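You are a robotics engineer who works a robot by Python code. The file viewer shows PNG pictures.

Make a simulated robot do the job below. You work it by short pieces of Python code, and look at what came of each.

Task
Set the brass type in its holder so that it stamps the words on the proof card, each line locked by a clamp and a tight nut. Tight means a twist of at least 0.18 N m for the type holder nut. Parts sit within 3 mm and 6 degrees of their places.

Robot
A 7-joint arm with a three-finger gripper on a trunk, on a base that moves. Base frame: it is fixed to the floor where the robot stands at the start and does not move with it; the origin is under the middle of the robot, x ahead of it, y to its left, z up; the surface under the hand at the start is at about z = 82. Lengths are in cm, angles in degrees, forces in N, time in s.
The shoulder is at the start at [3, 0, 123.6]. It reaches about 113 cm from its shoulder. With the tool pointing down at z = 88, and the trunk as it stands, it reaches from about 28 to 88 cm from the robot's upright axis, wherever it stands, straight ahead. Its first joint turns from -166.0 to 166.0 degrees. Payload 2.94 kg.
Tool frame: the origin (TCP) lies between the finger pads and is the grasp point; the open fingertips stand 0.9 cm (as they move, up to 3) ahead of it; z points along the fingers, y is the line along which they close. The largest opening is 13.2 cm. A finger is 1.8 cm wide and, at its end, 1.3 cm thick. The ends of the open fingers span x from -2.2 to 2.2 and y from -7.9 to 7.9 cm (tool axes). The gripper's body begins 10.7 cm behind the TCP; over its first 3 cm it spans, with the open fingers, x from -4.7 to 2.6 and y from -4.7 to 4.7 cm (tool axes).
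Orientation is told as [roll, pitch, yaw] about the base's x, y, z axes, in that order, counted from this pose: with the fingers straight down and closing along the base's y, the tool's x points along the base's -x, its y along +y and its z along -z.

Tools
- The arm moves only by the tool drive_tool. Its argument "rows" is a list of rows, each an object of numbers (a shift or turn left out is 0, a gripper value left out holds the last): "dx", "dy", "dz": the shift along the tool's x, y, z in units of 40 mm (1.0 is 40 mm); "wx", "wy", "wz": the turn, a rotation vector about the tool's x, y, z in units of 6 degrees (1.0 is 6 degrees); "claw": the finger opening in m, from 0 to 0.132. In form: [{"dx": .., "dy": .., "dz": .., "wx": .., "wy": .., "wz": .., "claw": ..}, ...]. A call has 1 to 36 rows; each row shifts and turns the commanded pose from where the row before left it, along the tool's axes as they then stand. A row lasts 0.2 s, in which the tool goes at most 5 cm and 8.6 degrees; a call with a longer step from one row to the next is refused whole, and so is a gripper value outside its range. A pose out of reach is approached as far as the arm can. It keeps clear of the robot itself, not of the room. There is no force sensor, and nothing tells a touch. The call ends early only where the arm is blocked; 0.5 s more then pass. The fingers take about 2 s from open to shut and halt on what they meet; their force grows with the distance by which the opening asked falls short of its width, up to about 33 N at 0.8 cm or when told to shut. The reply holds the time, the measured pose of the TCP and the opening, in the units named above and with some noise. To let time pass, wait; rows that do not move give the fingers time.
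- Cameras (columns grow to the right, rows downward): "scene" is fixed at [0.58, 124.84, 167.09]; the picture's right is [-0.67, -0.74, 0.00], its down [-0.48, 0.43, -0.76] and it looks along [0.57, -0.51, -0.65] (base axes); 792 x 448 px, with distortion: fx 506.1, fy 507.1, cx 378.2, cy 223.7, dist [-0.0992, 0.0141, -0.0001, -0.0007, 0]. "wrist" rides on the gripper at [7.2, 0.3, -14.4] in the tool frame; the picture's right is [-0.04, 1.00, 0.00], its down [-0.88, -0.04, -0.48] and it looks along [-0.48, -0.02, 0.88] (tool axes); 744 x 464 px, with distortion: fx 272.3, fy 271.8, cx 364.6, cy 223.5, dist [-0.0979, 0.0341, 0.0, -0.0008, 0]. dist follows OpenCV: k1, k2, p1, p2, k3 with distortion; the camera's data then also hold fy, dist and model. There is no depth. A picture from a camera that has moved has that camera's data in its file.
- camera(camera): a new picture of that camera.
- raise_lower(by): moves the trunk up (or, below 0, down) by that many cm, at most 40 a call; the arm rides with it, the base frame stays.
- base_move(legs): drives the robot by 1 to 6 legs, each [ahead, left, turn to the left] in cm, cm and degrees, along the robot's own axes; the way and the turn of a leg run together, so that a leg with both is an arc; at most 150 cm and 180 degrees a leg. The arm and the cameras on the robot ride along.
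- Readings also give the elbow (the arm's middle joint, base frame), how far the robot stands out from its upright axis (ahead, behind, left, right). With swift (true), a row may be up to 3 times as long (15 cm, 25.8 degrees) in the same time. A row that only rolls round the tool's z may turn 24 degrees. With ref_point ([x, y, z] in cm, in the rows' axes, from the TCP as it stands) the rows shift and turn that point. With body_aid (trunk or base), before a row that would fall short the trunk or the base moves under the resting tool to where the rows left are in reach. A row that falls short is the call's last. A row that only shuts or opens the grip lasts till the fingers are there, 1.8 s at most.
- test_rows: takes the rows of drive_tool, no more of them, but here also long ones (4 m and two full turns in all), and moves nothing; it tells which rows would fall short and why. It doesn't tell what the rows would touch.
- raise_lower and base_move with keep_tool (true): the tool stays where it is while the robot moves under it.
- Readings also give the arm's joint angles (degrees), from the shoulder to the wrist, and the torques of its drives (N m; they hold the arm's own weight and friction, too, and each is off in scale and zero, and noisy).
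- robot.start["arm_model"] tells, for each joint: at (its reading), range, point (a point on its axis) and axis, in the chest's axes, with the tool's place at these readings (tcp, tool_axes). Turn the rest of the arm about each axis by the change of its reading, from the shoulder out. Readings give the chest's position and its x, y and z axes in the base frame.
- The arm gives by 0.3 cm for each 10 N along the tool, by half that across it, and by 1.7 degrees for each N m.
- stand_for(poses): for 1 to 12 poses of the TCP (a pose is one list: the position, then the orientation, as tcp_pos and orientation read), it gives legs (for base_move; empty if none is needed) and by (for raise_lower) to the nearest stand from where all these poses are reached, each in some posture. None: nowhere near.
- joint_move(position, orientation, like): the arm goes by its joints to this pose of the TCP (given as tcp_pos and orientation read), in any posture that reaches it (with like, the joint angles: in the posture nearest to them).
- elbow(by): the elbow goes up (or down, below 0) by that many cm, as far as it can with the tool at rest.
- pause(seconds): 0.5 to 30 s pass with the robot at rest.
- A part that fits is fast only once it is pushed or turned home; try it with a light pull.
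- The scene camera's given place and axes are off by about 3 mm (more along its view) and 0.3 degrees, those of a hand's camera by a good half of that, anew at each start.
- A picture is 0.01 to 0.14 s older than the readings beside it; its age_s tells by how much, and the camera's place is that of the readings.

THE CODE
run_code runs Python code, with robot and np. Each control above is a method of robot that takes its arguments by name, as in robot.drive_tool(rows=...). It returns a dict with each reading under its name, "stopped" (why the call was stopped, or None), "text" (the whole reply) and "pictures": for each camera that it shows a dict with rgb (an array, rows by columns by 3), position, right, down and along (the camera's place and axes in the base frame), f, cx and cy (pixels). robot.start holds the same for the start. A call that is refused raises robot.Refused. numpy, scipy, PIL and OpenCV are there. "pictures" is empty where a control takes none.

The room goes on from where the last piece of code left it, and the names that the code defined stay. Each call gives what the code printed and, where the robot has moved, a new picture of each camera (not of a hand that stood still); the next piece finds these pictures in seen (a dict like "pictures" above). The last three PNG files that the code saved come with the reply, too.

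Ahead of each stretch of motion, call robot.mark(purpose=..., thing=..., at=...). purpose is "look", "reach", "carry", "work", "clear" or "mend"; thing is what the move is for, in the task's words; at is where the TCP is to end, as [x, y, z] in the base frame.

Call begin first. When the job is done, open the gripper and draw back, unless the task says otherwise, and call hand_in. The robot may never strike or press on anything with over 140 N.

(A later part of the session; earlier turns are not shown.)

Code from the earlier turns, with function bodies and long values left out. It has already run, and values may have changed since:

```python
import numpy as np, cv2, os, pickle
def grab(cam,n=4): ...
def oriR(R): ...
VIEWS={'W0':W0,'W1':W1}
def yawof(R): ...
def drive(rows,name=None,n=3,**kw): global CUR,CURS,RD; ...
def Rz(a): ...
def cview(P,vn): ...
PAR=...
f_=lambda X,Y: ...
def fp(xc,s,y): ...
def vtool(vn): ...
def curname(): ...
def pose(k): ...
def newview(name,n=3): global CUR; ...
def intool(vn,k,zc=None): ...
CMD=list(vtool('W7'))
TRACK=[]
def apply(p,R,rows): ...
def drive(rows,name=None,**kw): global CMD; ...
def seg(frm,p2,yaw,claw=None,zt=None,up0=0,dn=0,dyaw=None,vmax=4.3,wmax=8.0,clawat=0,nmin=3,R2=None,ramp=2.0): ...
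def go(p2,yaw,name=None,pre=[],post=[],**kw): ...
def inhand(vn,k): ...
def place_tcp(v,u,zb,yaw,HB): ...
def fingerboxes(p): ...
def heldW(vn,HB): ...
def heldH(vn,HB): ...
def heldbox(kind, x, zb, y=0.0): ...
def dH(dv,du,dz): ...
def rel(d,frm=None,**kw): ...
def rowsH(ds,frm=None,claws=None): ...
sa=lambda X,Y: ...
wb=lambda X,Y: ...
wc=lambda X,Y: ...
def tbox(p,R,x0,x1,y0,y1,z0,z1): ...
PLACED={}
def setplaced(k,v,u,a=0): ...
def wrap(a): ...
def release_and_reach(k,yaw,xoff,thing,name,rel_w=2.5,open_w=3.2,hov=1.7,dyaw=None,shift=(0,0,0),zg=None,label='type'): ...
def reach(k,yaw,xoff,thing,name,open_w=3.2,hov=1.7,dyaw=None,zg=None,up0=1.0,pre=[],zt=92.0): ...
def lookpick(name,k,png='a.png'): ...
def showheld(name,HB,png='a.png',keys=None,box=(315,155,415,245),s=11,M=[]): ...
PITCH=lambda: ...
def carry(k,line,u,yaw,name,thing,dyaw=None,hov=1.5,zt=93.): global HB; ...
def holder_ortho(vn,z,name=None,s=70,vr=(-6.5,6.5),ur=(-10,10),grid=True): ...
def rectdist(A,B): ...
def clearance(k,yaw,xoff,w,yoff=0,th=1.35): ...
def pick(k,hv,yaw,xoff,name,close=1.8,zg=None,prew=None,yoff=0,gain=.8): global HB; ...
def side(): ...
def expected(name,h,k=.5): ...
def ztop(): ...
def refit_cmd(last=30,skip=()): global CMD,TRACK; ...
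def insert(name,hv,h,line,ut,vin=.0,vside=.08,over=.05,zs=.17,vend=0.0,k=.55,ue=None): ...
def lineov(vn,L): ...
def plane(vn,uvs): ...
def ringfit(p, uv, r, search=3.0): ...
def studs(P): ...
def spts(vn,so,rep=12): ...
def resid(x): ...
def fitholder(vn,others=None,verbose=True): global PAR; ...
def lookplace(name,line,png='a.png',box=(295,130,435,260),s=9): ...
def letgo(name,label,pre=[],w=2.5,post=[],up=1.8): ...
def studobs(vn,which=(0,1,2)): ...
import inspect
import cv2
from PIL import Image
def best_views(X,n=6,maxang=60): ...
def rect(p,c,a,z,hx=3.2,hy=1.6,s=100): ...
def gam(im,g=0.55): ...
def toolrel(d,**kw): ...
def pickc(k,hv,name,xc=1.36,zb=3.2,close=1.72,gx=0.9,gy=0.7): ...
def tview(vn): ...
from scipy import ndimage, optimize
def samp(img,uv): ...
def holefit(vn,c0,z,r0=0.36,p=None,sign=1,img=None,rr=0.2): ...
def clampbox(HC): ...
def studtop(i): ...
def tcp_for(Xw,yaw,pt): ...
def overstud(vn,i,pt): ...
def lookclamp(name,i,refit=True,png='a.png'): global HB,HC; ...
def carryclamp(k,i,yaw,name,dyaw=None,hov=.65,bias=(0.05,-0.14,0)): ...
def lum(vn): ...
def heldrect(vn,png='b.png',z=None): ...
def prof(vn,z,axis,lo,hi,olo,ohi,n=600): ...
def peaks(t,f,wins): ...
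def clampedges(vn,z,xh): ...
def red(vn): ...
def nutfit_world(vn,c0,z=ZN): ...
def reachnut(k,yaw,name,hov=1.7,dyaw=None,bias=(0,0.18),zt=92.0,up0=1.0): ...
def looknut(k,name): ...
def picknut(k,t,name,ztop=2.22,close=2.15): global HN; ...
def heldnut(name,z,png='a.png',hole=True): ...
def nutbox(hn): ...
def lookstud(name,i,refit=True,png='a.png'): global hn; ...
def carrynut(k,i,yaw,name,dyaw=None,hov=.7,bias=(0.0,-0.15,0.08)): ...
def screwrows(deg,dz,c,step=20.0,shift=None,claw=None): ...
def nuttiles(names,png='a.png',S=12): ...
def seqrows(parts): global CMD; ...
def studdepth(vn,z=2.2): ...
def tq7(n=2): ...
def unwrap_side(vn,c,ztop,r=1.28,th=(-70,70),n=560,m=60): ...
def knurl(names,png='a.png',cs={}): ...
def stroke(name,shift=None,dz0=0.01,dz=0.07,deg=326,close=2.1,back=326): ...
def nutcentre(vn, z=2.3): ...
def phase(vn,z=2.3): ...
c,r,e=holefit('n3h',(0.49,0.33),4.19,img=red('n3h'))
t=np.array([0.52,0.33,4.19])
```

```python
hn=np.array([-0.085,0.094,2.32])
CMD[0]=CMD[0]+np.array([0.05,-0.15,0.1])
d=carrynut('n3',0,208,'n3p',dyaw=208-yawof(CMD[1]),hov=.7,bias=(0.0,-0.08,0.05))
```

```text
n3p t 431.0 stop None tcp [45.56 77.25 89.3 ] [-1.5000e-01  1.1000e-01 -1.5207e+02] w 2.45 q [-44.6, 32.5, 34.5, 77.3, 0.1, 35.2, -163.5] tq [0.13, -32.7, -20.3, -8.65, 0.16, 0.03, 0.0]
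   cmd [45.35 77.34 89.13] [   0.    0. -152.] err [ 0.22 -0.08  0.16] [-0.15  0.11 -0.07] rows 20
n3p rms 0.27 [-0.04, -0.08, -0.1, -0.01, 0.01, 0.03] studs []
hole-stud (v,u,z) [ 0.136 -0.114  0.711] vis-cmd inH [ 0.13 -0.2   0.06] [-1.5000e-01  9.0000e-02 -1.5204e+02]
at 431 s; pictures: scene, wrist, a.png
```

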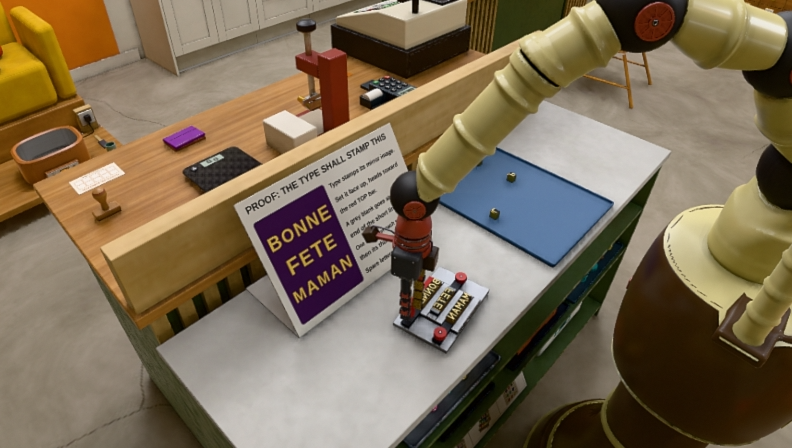

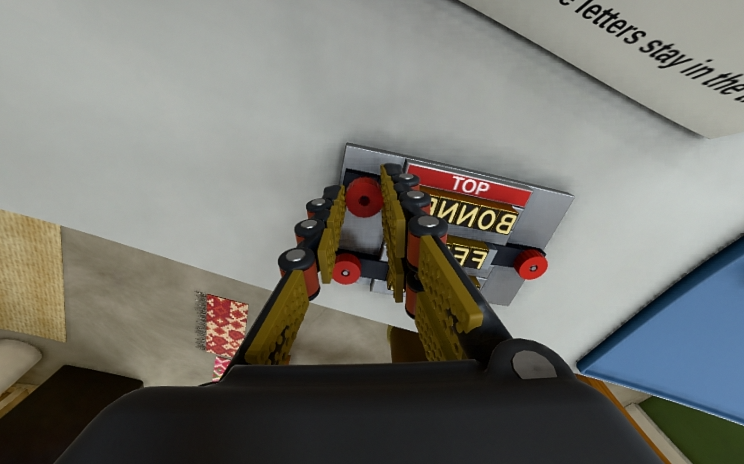

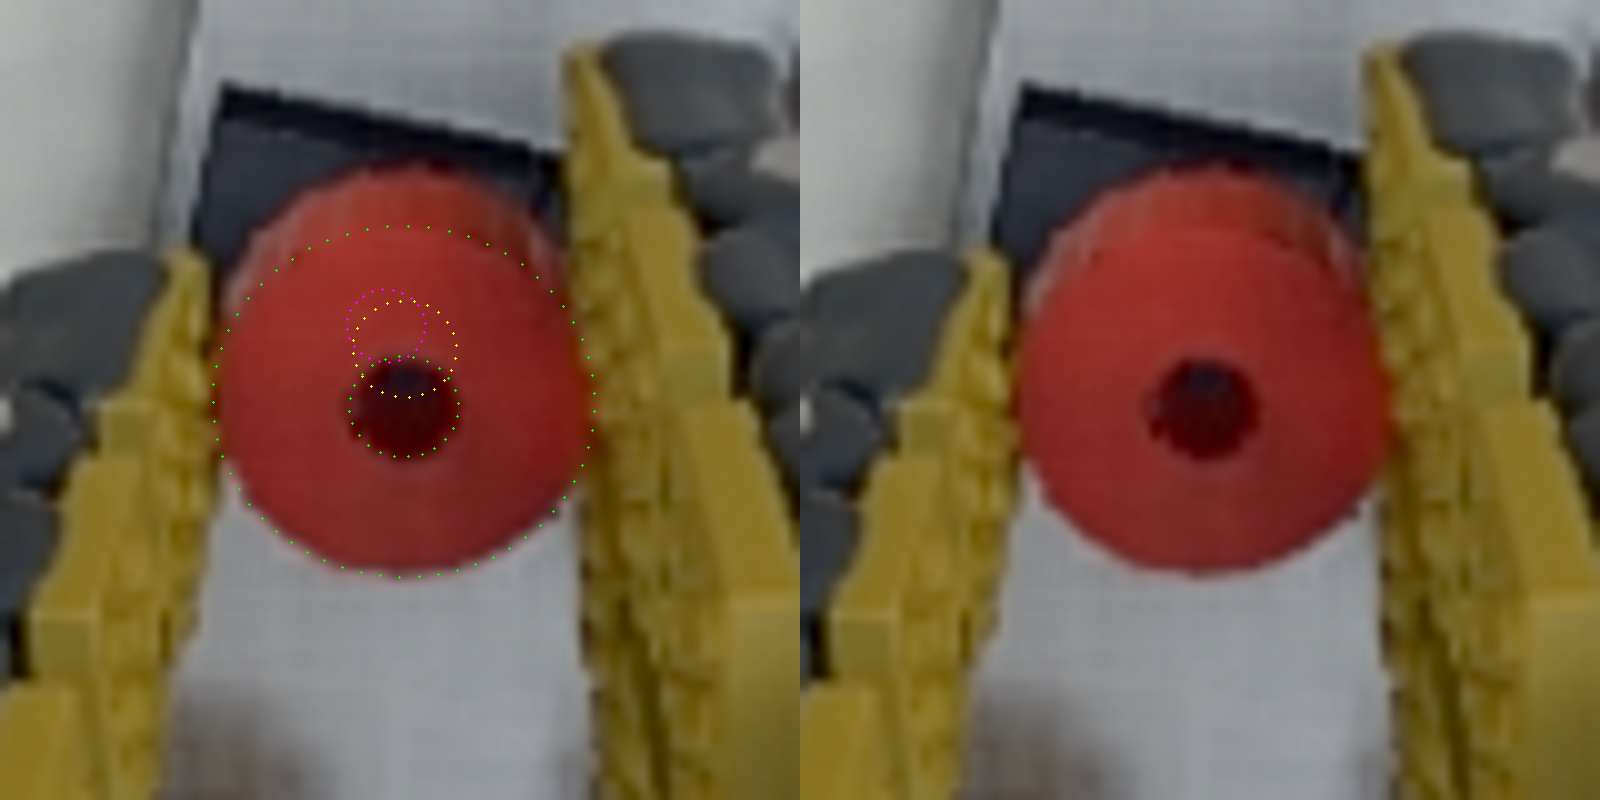

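```python
drive(rowsH([(-0.08,0.06,-0.2),(-0.04,0.03,-0.2),(0,0,-0.12)]),'n3q')
d=lookstud('n3q',0)
showheld('n3q',nutbox(hn),png='c.png',keys=['H']+list(PLACED),box=(310,125,590,315),s=5)
```

```text
n3q t 431.9 stop None tcp [45.4  77.34 88.65] [-6.0000e-02  2.4000e-01 -1.5201e+02] w 2.45 q [-44.8, 33.0, 34.7, 77.0, 0.1, 34.8, -163.2] tq [0.0, -32.81, -20.6, -8.99, 0.16, -0.02, -0.01]
   cmd [45.21 77.39 88.61] [   0.    0. -152.] err [ 0.19 -0.05  0.04] [-0.06  0.24 -0.01] rows 3
n3q rms 0.43 [0.03, 0.03, 0.04, 0.03, 0.01, 0.01] studs []
hole-stud (v,u,z) [0.104 0.113 0.201] vis-cmd inH [ 0.21 -0.07  0.07] [-9.00e-02  2.50e-01 -1.52e+02]
at 432 s; pictures: scene, wrist, a.png, c.png
```

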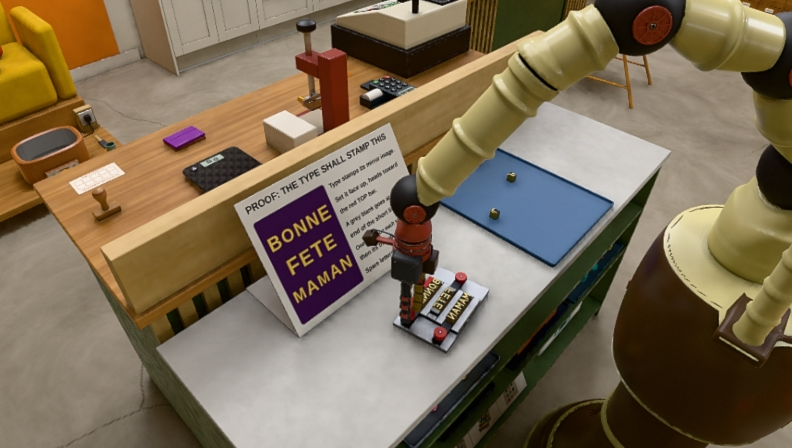

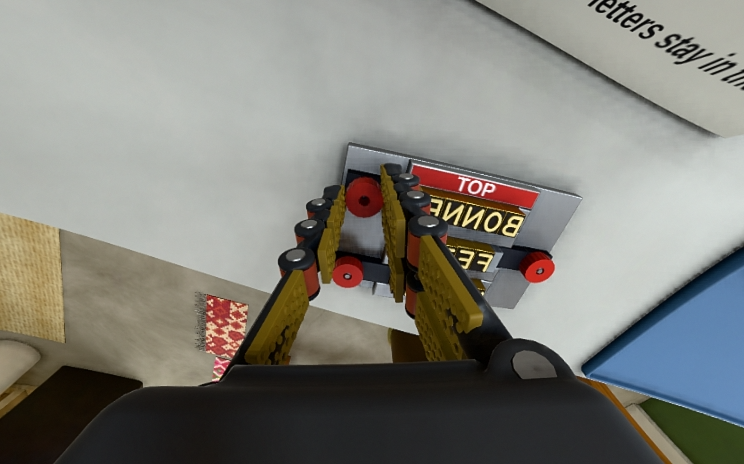

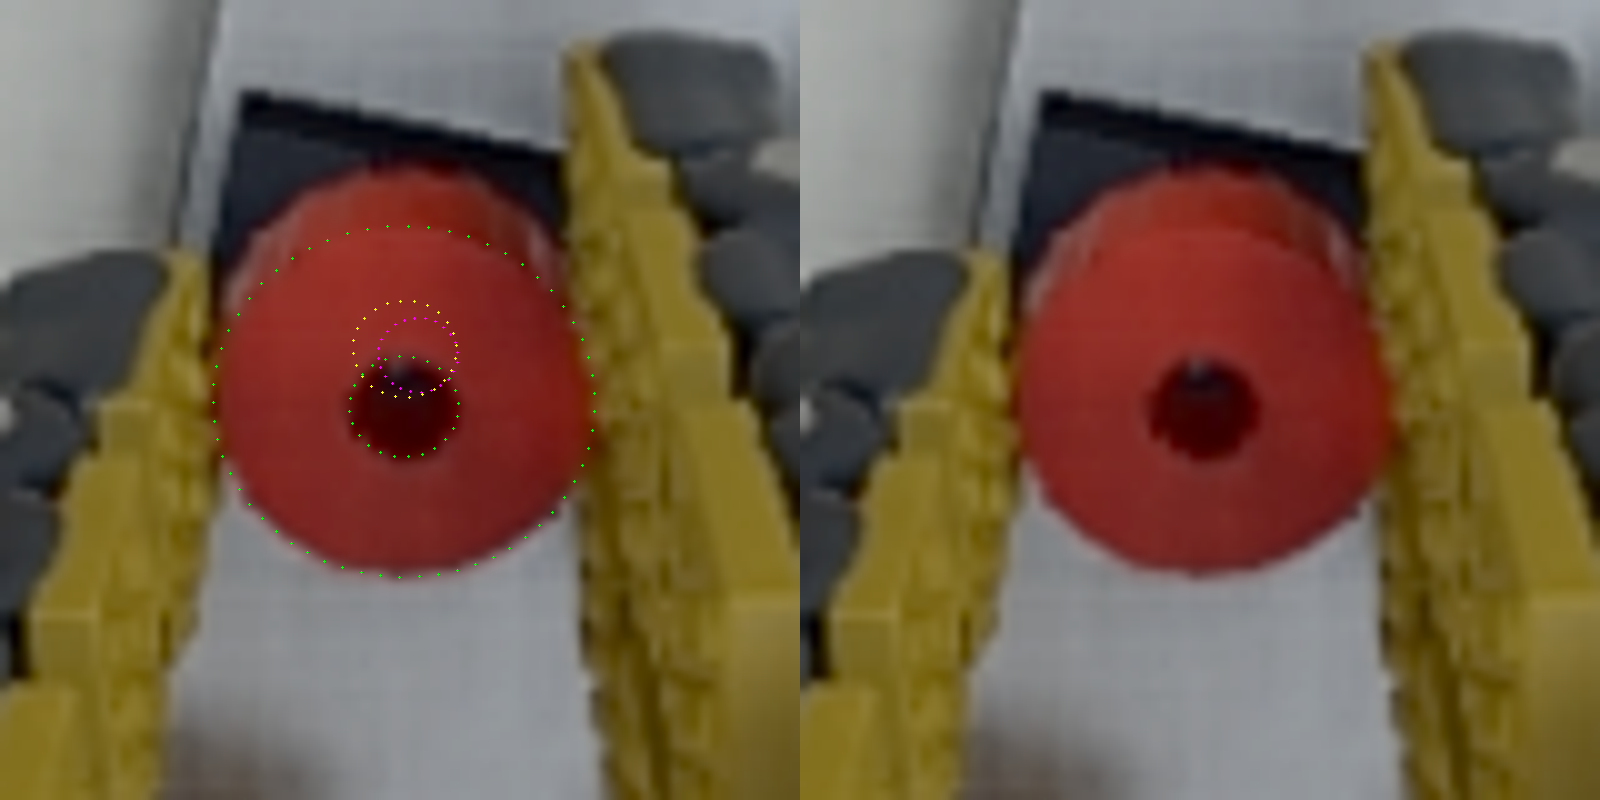

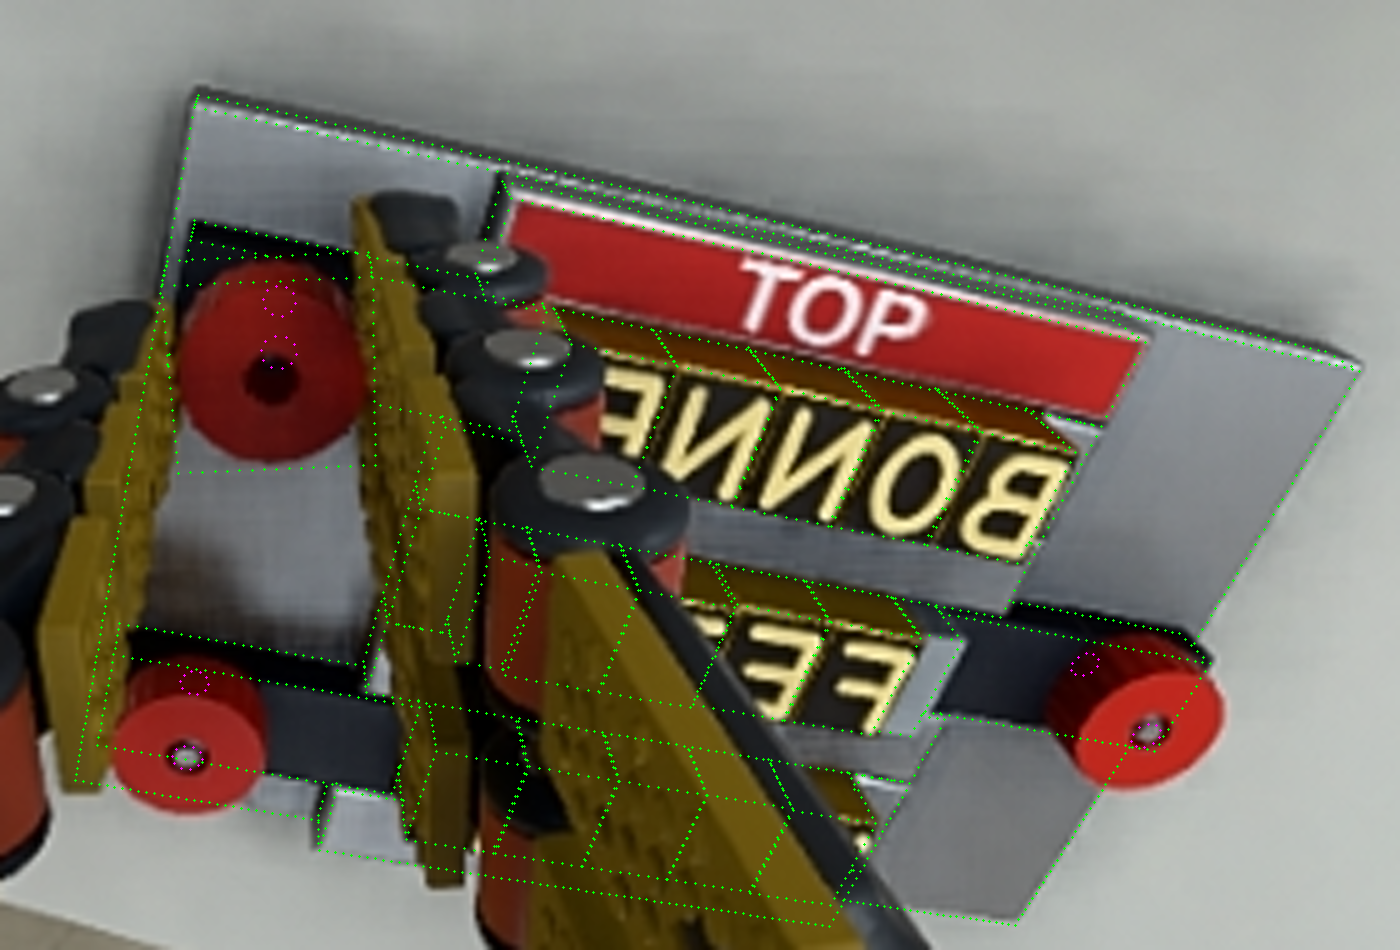

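```python
s=studtop(0); T=[]
def hrect(vn,z,c,hx=2.0,s_=130):
    im=gam(rect(cview(PAR,vn),c[:2],PAR['H.a'],z,hx=hx,hy=hx,s=s_),.6).copy()
    for xx in np.arange(-2,2.01,.5):
        for yy in np.arange(-2,2.01,.5): cv2.circle(im,(int((xx+hx)*s_),int((hx-yy)*s_)),1,(0,255,0),-1)
    cv2.putText(im,vn+' z%.2f'%z,(5,15),0,.5,(255,255,0)); return im
zc=PAR['zp']+1.0
A=np.hstack([hrect('n2q',s[2],s),hrect('n2q',zc,s),hrect('c3r',zc,s)])
B=np.hstack([hrect('n2q2',zc,s),hrect('n3p',zc,s),hrect('n3q',zc,s)])
Image.fromarray(np.vstack([A,B])).save('a.png')
```

```text
at 432 s; pictures: a.png
```

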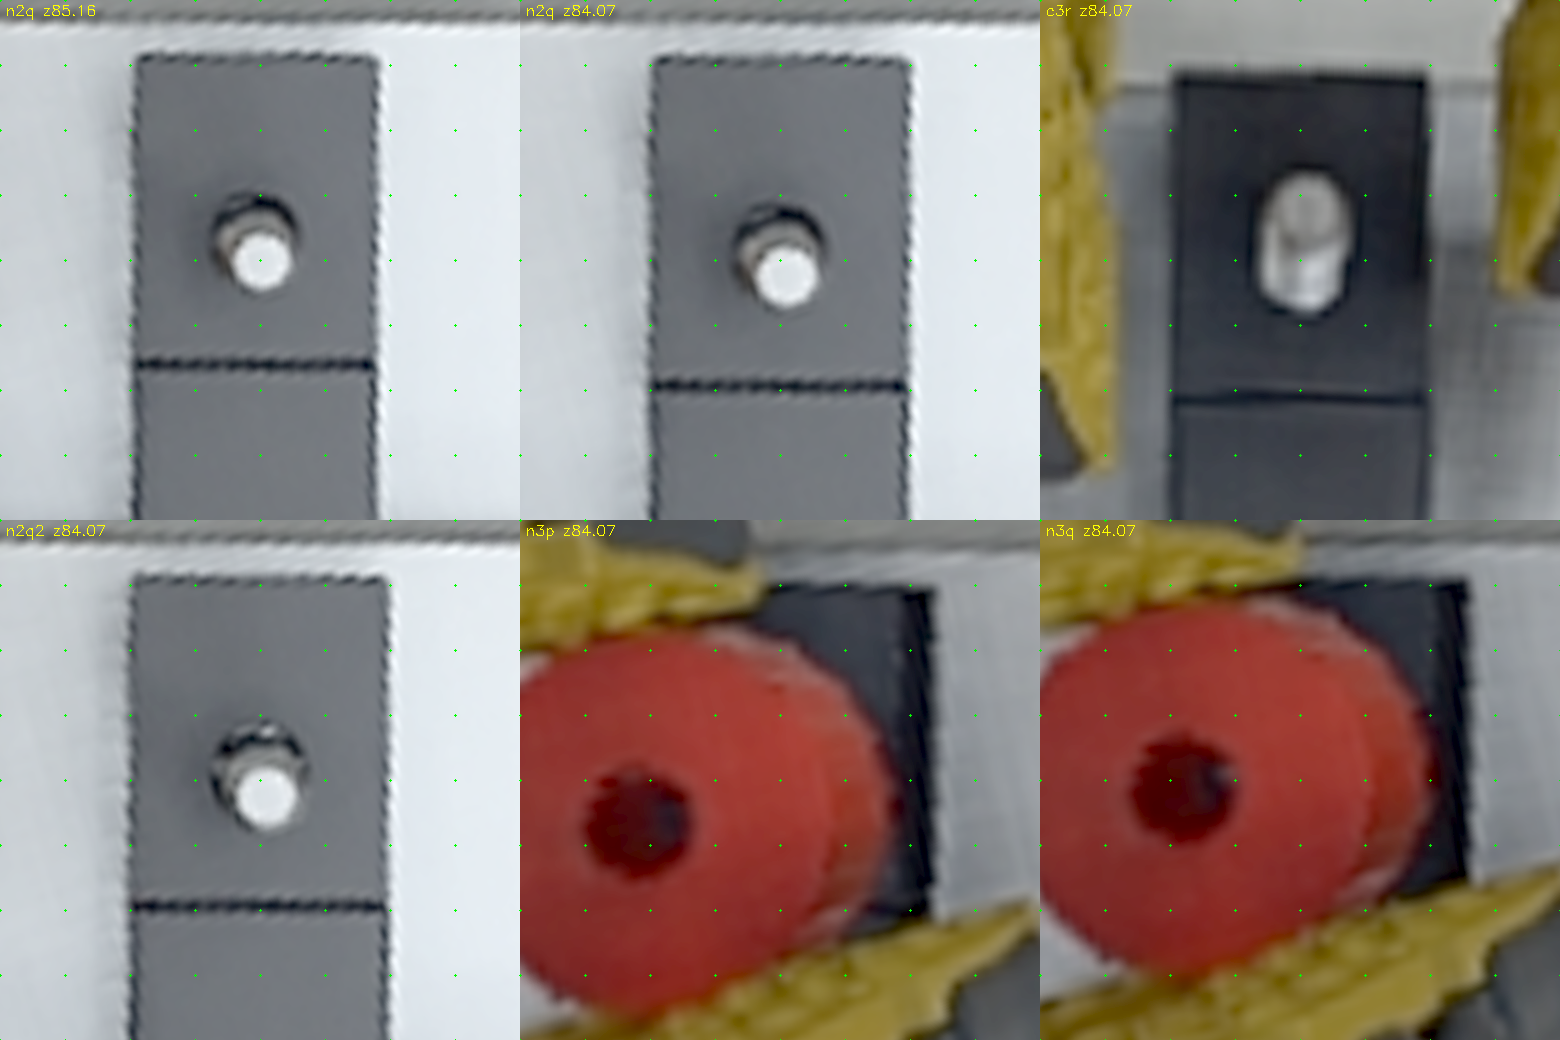

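```python
drive(rowsH([(-0.08,-0.11,-0.04),(0.0,0.0,-0.15),(0,0,-0.2),(0,0,-0.2),(0,0,-0.14)]),'n3q2')
d=lookstud('n3q2',0); print(phase('n3q2'))
```

```text
n3q2 t 433.0 stop None tcp [45.3  77.35 87.91] [ 1.0000e-02  3.0000e-02 -1.5205e+02] w 2.45 q [-44.8, 33.6, 34.9, 76.8, 0.1, 34.3, -163.3] tq [-0.34, -33.61, -20.61, -8.78, 0.23, -0.27, 0.01]
   cmd [45.16 77.27 87.88] [   0.    0. -152.] err [0.14 0.08 0.02] [ 0.01  0.03 -0.05] rows 5
n3q2 rms 0.27 [0.0, -0.11, -0.05, -0.05, 0.02, 0.04] studs []
hole-stud (v,u,z) [-0.077 -0.026 -0.622] vis-cmd inH [ 0.12 -0.08 -0.02] [ 5.0000e-02 -1.0000e-02 -1.5201e+02]
(10.5, 19.3, array([-0.07,  0.09]), 0.35)
at 433 s; pictures: scene, wrist, a.png
```

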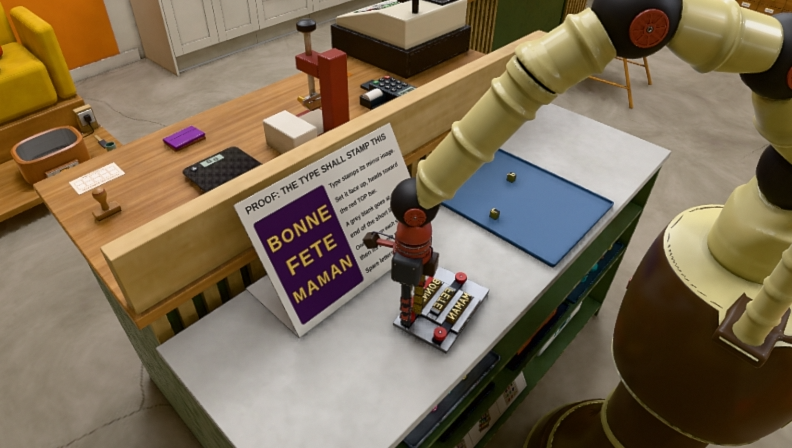

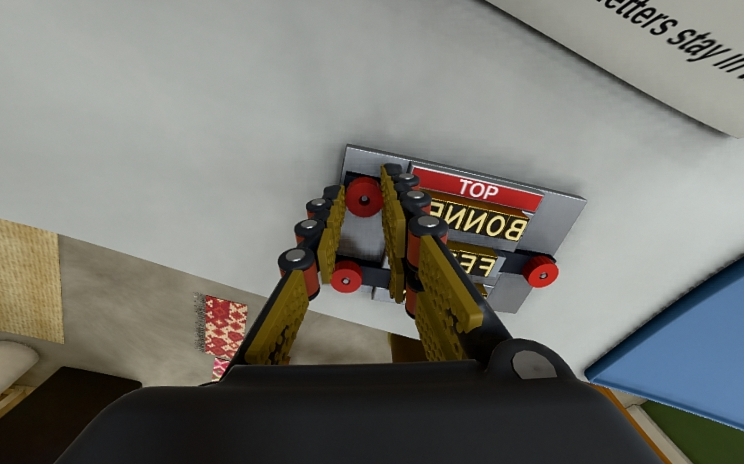

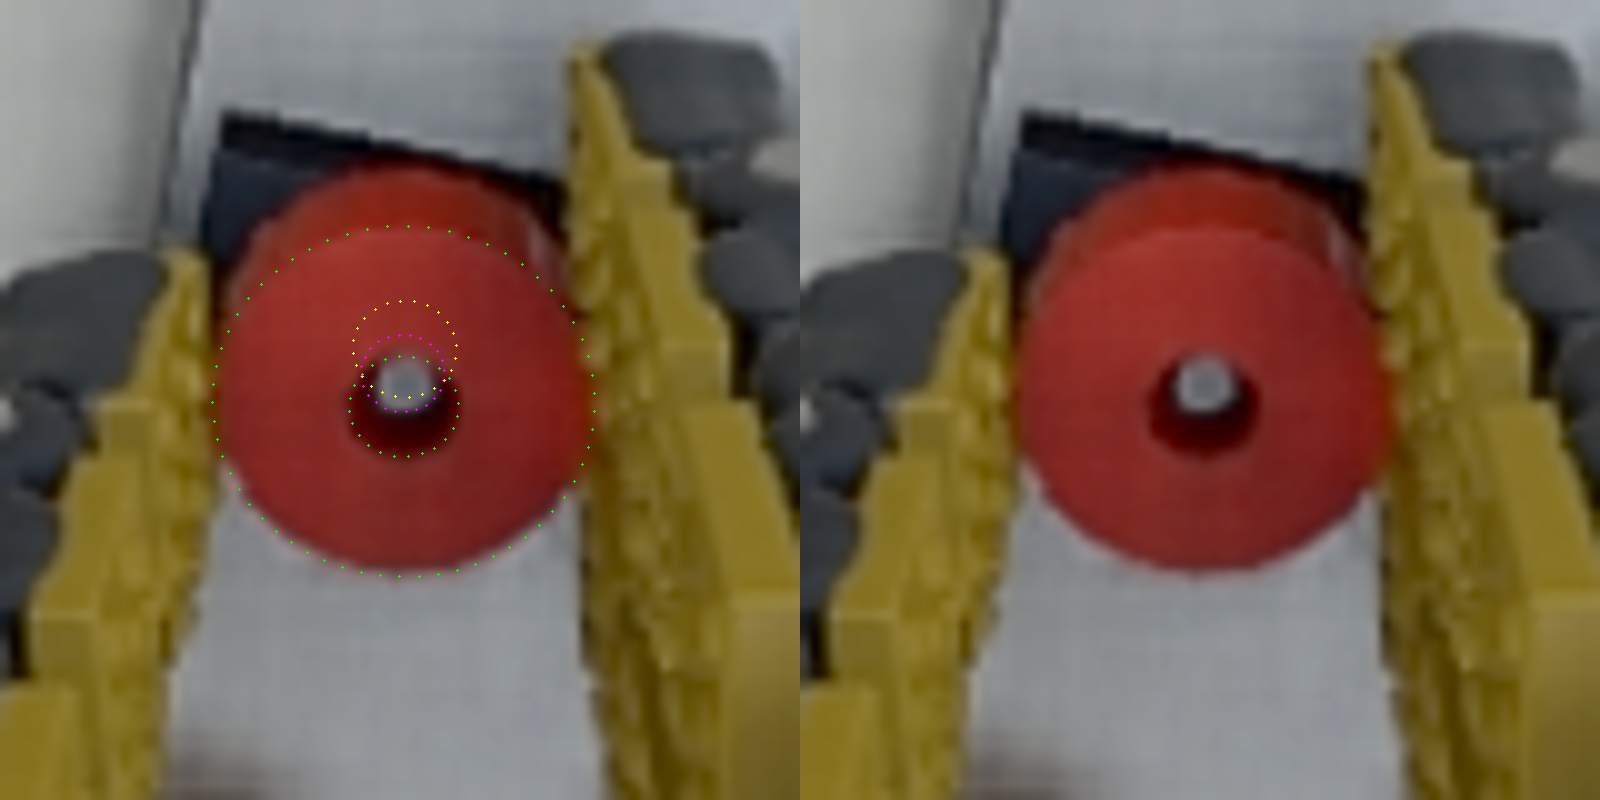

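```python
CN=(-0.05,0.08)
robot.mark(purpose='work',thing='thumb nut',at=[45.3,77.3,87.45])
rows=seqrows([('screw',0.5,0.14,None,23),('screw',325.5,0.1,None,23)])
drive(rows,'n3t1'); print(phase('n3t1'))
nuttiles(['n3q2','n3t1'],S=12)
```

```text
n3t1 t 436.7 stop None tcp [45.2  77.35 87.83] [-1.000e-02  1.100e-01 -1.183e+02] w 2.45 q [-44.8, 33.8, 35.0, 76.6, 0.0, 34.2, 163.1] tq [0.21, -29.72, -18.88, -8.25, 0.11, -0.29, 0.05]
   cmd [45.1  77.26 87.64] [   0.    0. -118.] err [0.1  0.1  0.18] [-0.01  0.11 -0.3 ] rows 17
(1.8, 17.7, array([-0.08,  0.1 ]), 0.24)
at 437 s; pictures: scene, wrist, a.png
```

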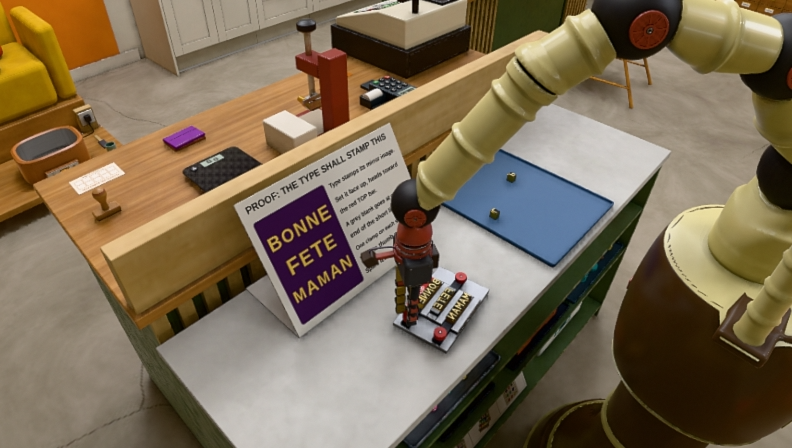

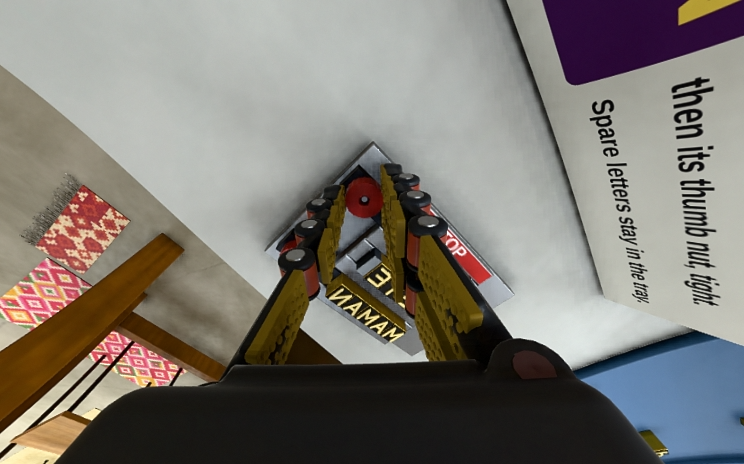

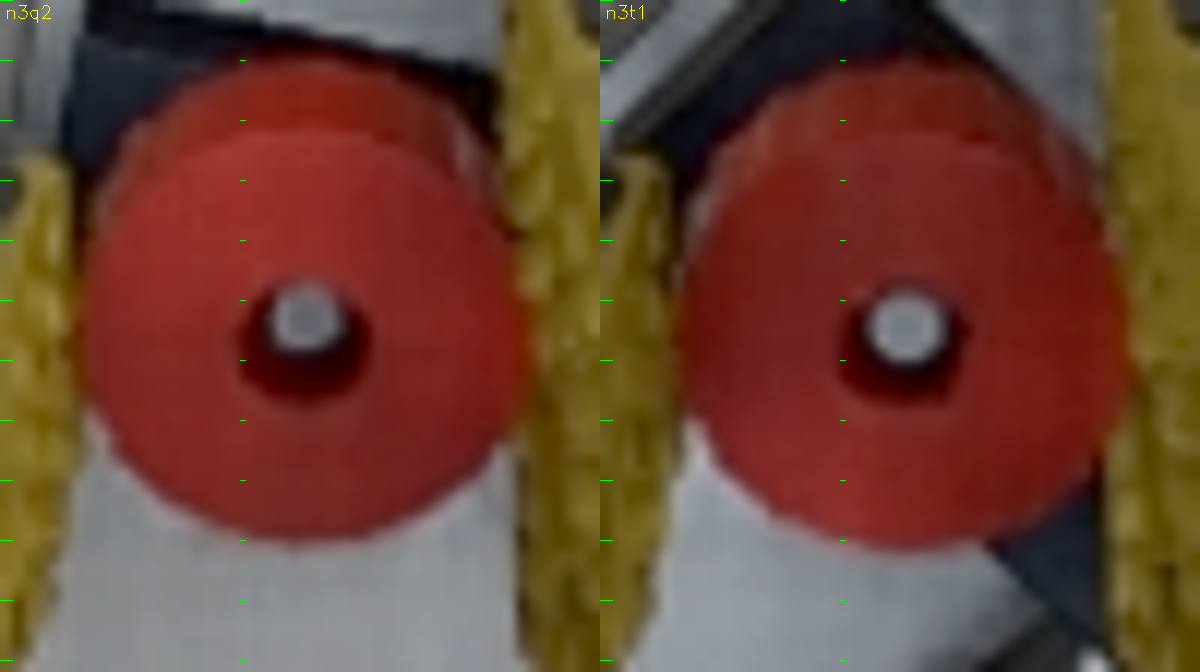

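```python
CN=(-0.03,0.07)
for j,(z0,z1) in enumerate([(-0.03,0.08),(0.0,0.08),(0.0,0.08)]):
    stroke('n3t%d'%(j+2),dz0=z0,dz=z1); ph=phase('n3t%d'%(j+2)); print('   ',ph)
    if RD['joint torques'][6]>0.14 or RD['stopped']: break
nuttiles(['n3t%d'%(i+2) for i in range(j+1)],S=10)
```

```text
n3t2 t 444.9 stop None tcp [45.27 77.3  87.53] [ 3.0000e-02 -3.2000e-01 -1.1808e+02] w 2.45 q [-44.8, 34.1, 34.9, 76.6, -0.2, 34.3, 163.0] tq [0.19, -32.67, -20.63, -8.81, 0.3, -0.01, -0.01]
   cmd [45.1  77.26 87.59] [   0.    0. -118.] err [ 0.17  0.04 -0.06] [ 0.03 -0.32 -0.08] rows 33
    (array([0.001, 0.096]), np.float64(0.201), array([-0.092,  0.202]), 'tip below top', np.float64(0.22))
    (3.2, 19.6, array([-0.11,  0.08]), 0.16)
n3t3 t 453.4 stop None tcp [45.27 77.1  87.49] [   0.19   -0.19 -118.1 ] w 2.45 q [-44.9, 34.0, 35.3, 76.3, -0.4, 34.1, 163.3] tq [-2.0, -32.44, -21.15, -9.67, 0.53, -0.47, -0.05]
   cmd [45.1  77.26 87.51] [   0.    0. -118.] err [ 0.17 -0.16 -0.02] [ 0.19 -0.19 -0.1 ] rows 33
    (array([-0.009,  0.024]), np.float64(0.212), array([-0.078,  0.152]), 'tip below top', np.float64(0.16))
    (8.5, 4.5, array([-0.09,  0.02]), 0.08)
n3t4 t 461.8 stop None tcp [45.25 77.22 87.35] [-2.8000e-01 -3.0000e-02 -1.1818e+02] w 2.45 q [-44.7, 34.2, 35.2, 76.3, 0.4, 34.0, 162.4] tq [0.23, -32.98, -19.49, -7.5, 0.0, 0.3, -0.08]
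   cmd [45.1  77.26 87.43] [   0.    0. -118.] err [ 0.14 -0.04 -0.09] [-0.28 -0.03 -0.18] rows 33
    (array([-0.187,  0.056]), np.float64(0.218), array([-0.243,  0.154]), 'tip below top', np.float64(0.12))
    (5.8, 10.3, array([-0.27,  0.05]), 0.39)
at 462 s; pictures: scene, wrist, a.png
```

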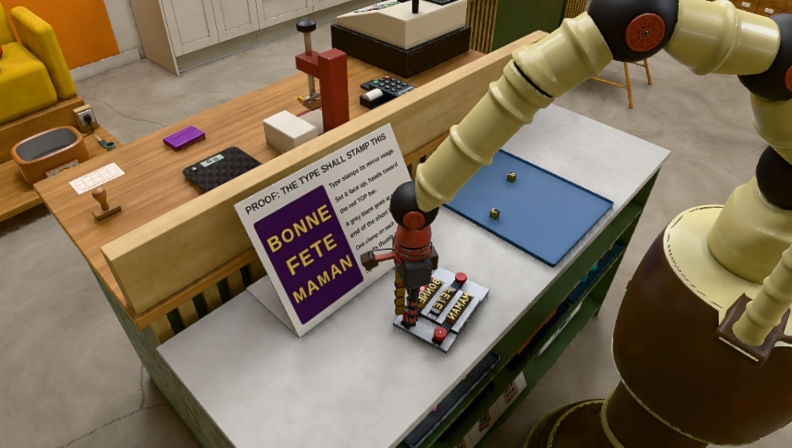

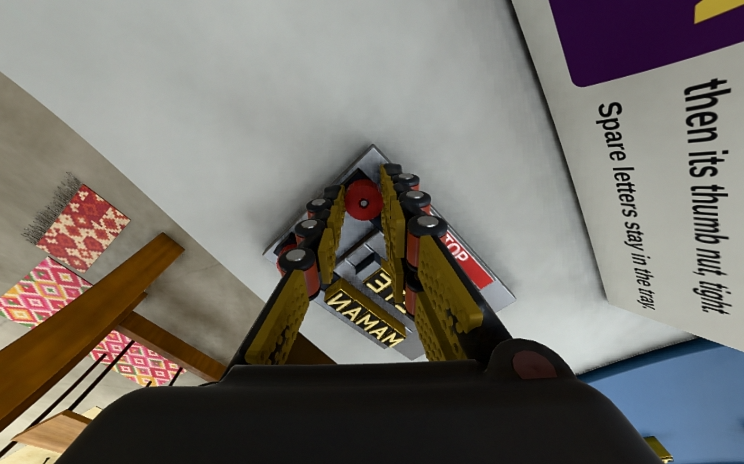

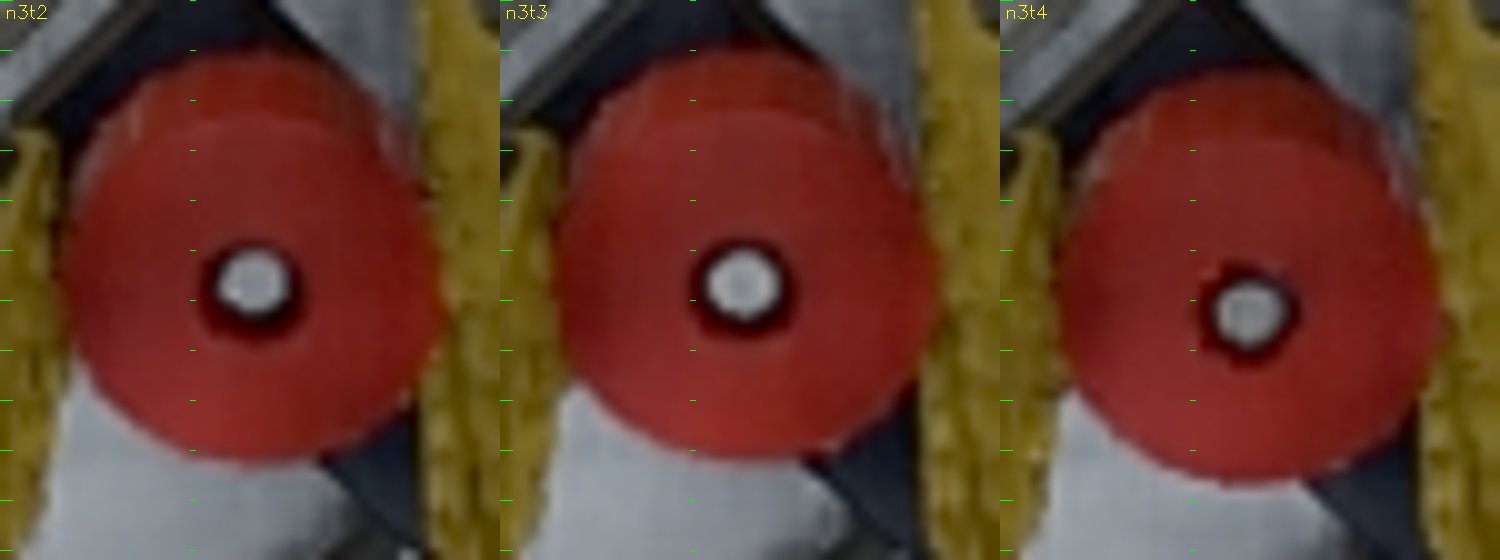

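```python
stroke('n3t5',dz0=-0.07,dz=0.02,deg=165,close=0.0,back=290)
names=['n3t5']
for j in range(5):
    if RD['joint torques'][6]>0.32 or RD['stopped']: break
    drive(screwrows(8,0,CN,step=2.7),'n3w%d'%j); names.append('n3w%d'%j); print('   ',studdepth(names[-1])[2])
nuttiles(names[-3:],S=10)
```

```text
n3t5 t 468.6 stop None tcp [45.44 77.05 87.29] [-0.01  0.22  7.55] w 2.39 q [-44.6, 34.2, 35.0, 76.6, 0.3, 34.1, 36.8] tq [2.38, -34.42, -22.46, -10.27, 0.01, -0.31, 0.19]
   cmd [45.13 77.12 87.48] [0. 0. 7.] err [ 0.31 -0.07 -0.19] [-0.01  0.22  0.55] rows 25
    (array([-0.185,  0.058]), np.float64(0.209), array([-0.134,  0.054]), 'tip below top', np.float64(-0.11))
n3w0 t 469.7 stop None tcp [45.12 76.98 87.35] [-0.    0.36 -0.71] w 2.39 q [-44.6, 34.2, 35.0, 76.6, 0.4, 34.1, 45.0] tq [2.8, -34.64, -22.3, -9.85, -0.3, -0.29, 0.24]
   cmd [45.12 77.13 87.48] [ 0.  0. -1.] err [ 0.   -0.15 -0.13] [-0.    0.36  0.29] rows 3
    [-0.152  0.02 ]
n3w1 t 470.5 stop None tcp [45.21 77.06 87.44] [-0.11  0.4  -8.31] w 2.39 q [-44.7, 34.3, 34.9, 76.5, 0.5, 34.3, 52.6] tq [2.75, -35.37, -21.98, -9.71, -0.15, -0.44, 0.37]
   cmd [45.11 77.13 87.48] [ 0.  0. -9.] err [ 0.1  -0.08 -0.04] [-0.11  0.4   0.69] rows 3
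    [-0.16  -0.005]
at 471 s; pictures: scene, wrist, a.png
```

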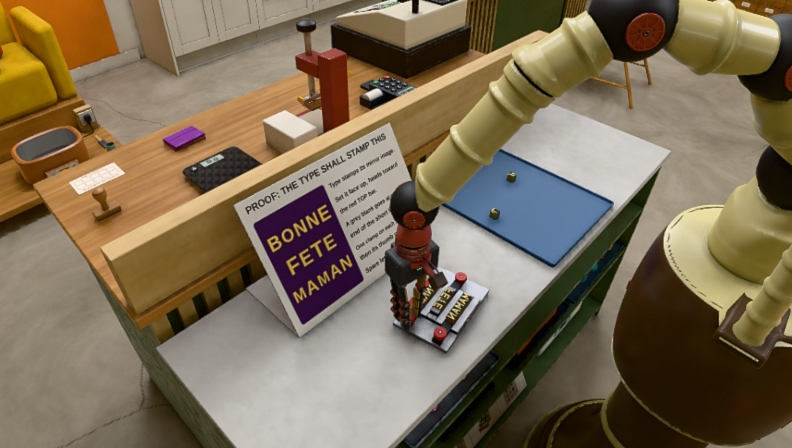

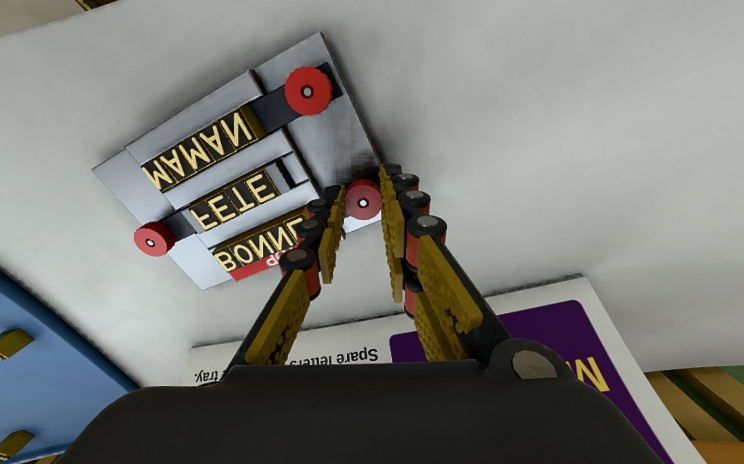

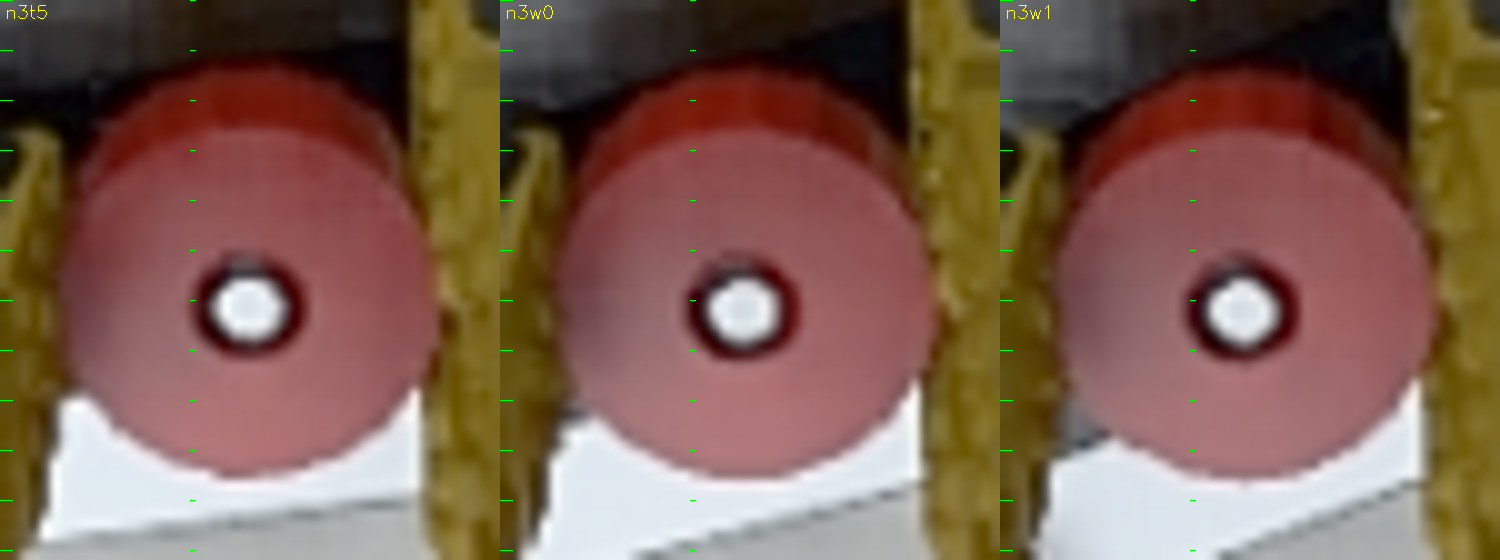

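```python
def snap(name,n=8):
    g=grab('wrist',n); VIEWS[name]=g; return g
print(tq7(3))
snap('n3w1b')
def phase2(vn,c,z=2.15):
    u=unwrap_side(vn,c,z,th=(-45,45),n=360,m=60)[18:42].sum(-1).mean(0)
    u=np.log(u+5); hp=u-ndimage.gaussian_filter1d(u,30); th=np.linspace(-45,45,360); w=np.hanning(360)**.5
    s=(hp*w*np.exp(-1j*np.radians(20*th))).sum()/w.sum()
    return round(float((-np.degrees(np.angle(s))/20)%18),1),round(float(abs(s)*1000),1)
def hcen(vn,c0=(-0.18,0.03),z=2.15):
    img=np.asarray(VIEWS[vn]['rgb'],float)
    return holefit(vn,c0,z,r0=0.37,img=img[...,0]-0.5*(img[...,1]+img[...,2]),rr=.15)[0]
for vn in ['n3t5','n3w0','n3w1','n3w1b']:
    c=hcen(vn); print(vn,np.round(c,3),phase2(vn,c))
knurl(['n3t5','n3w0','n3w1','n3w1b'],cs={v:tuple(hcen(v,z=2.2)) for v in ['n3t5','n3w0','n3w1','n3w1b']})
```

```text
[[ 2.500e-01  5.280e+01 -8.400e+00  4.710e+02]
 [ 2.800e-01  5.280e+01 -8.500e+00  4.715e+02]
 [ 2.900e-01  5.290e+01 -8.700e+00  4.720e+02]]
n3t5 [-0.142  0.046] (6.4, 18.7)
n3w0 [-0.178  0.   ] (3.5, 32.8)
n3w1 [-0.164  0.006] (0.6, 43.1)
n3w1b [-0.162  0.015] (0.0, 42.3)
at 472 s; pictures: scene, wrist, a.png
```

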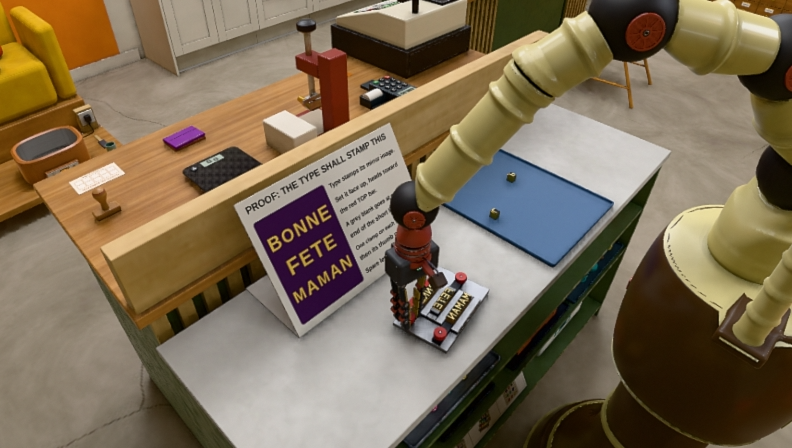

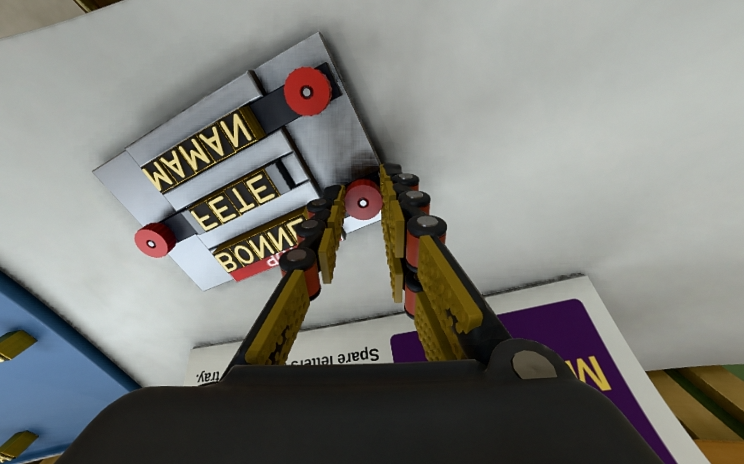

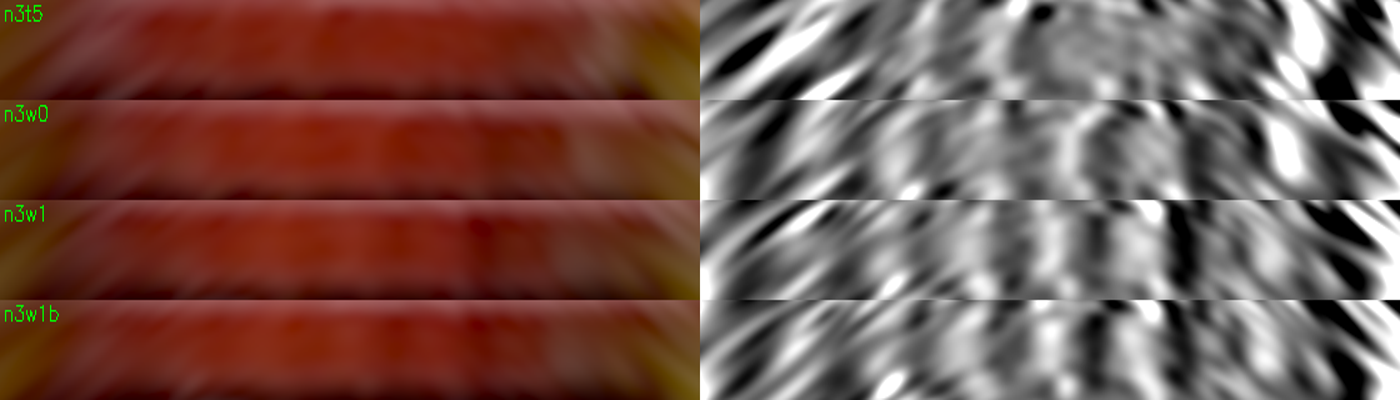

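```python
drive(screwrows(9,0,CN,step=3),'n3w2'); c=hcen('n3w2'); print(np.round(c,3),phase2('n3w2',c)); print(tq7(1))
```

```text
n3w2 t 473.0 stop None tcp [45.18 77.2  87.3 ] [ -0.02   0.42 -17.13] w 2.45 q [-44.5, 34.2, 35.0, 76.6, 0.8, 34.1, 61.0] tq [4.01, -33.83, -20.38, -8.25, -0.24, 0.03, 0.46]
   cmd [45.1  77.14 87.48] [  0.   0. -18.] err [ 0.08  0.06 -0.19] [-0.02  0.42  0.87] rows 3
[-0.178 -0.013] (15.4, 40.1)
[[ 4.000e-01  6.120e+01 -1.720e+01  4.735e+02]]
at 473 s; pictures: scene, wrist
```

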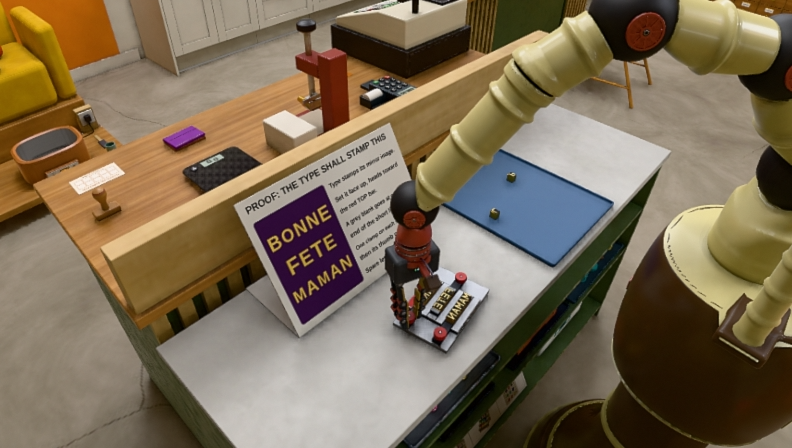

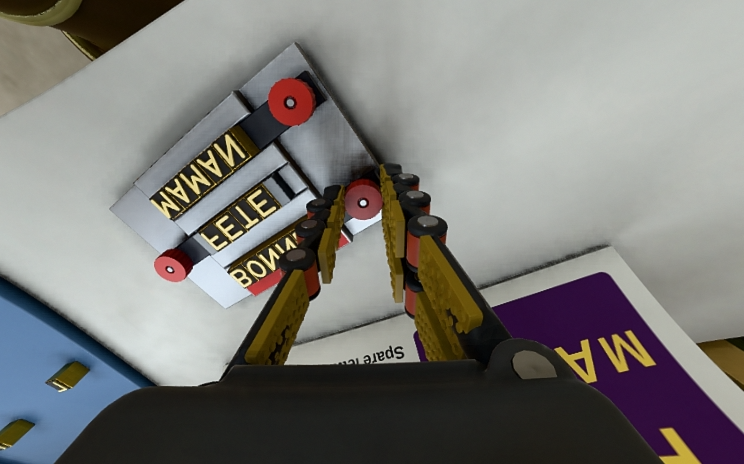

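```python
goal=np.array([45.0,69.0,101.0])
robot.mark(purpose='clear',thing='thumb nut',at=goal.tolist())
rows=[{'claw':0.034}]+seg(CMD,goal,13.6,claw=9.0,up0=3.0,zt=101.0,clawat=3)
p,R=CMD[0].copy(),CMD[1].copy()
for i in range(1,len(rows)+1):
    a=apply(p,R,rows[:i]); print(np.round(a[0],1),round(yawof(a[1]),1),rows[i-1].get('claw'))
print(robot.test_rows(rows=rows)['text'][:200])
```

```text
[45.1 77.1 87.5] -18.0 0.034
[45.1 77.1 88.5] -18.0 None
[45.1 77.1 91.5] -17.9 None
[45.1 76.5 95.4] -14.5 None
[45.1 75.1 97.7] -7.1 0.09
[45.1 73.5 98.6] 0.3 0.09
[45.  71.7 99.3] 7.7 0.09
[ 45.   69.7 100.3] 13.0 0.09
[ 45.  69. 101.] 13.6 0.09
every row is in reach
at 473 s; pictures: scene, wrist
```

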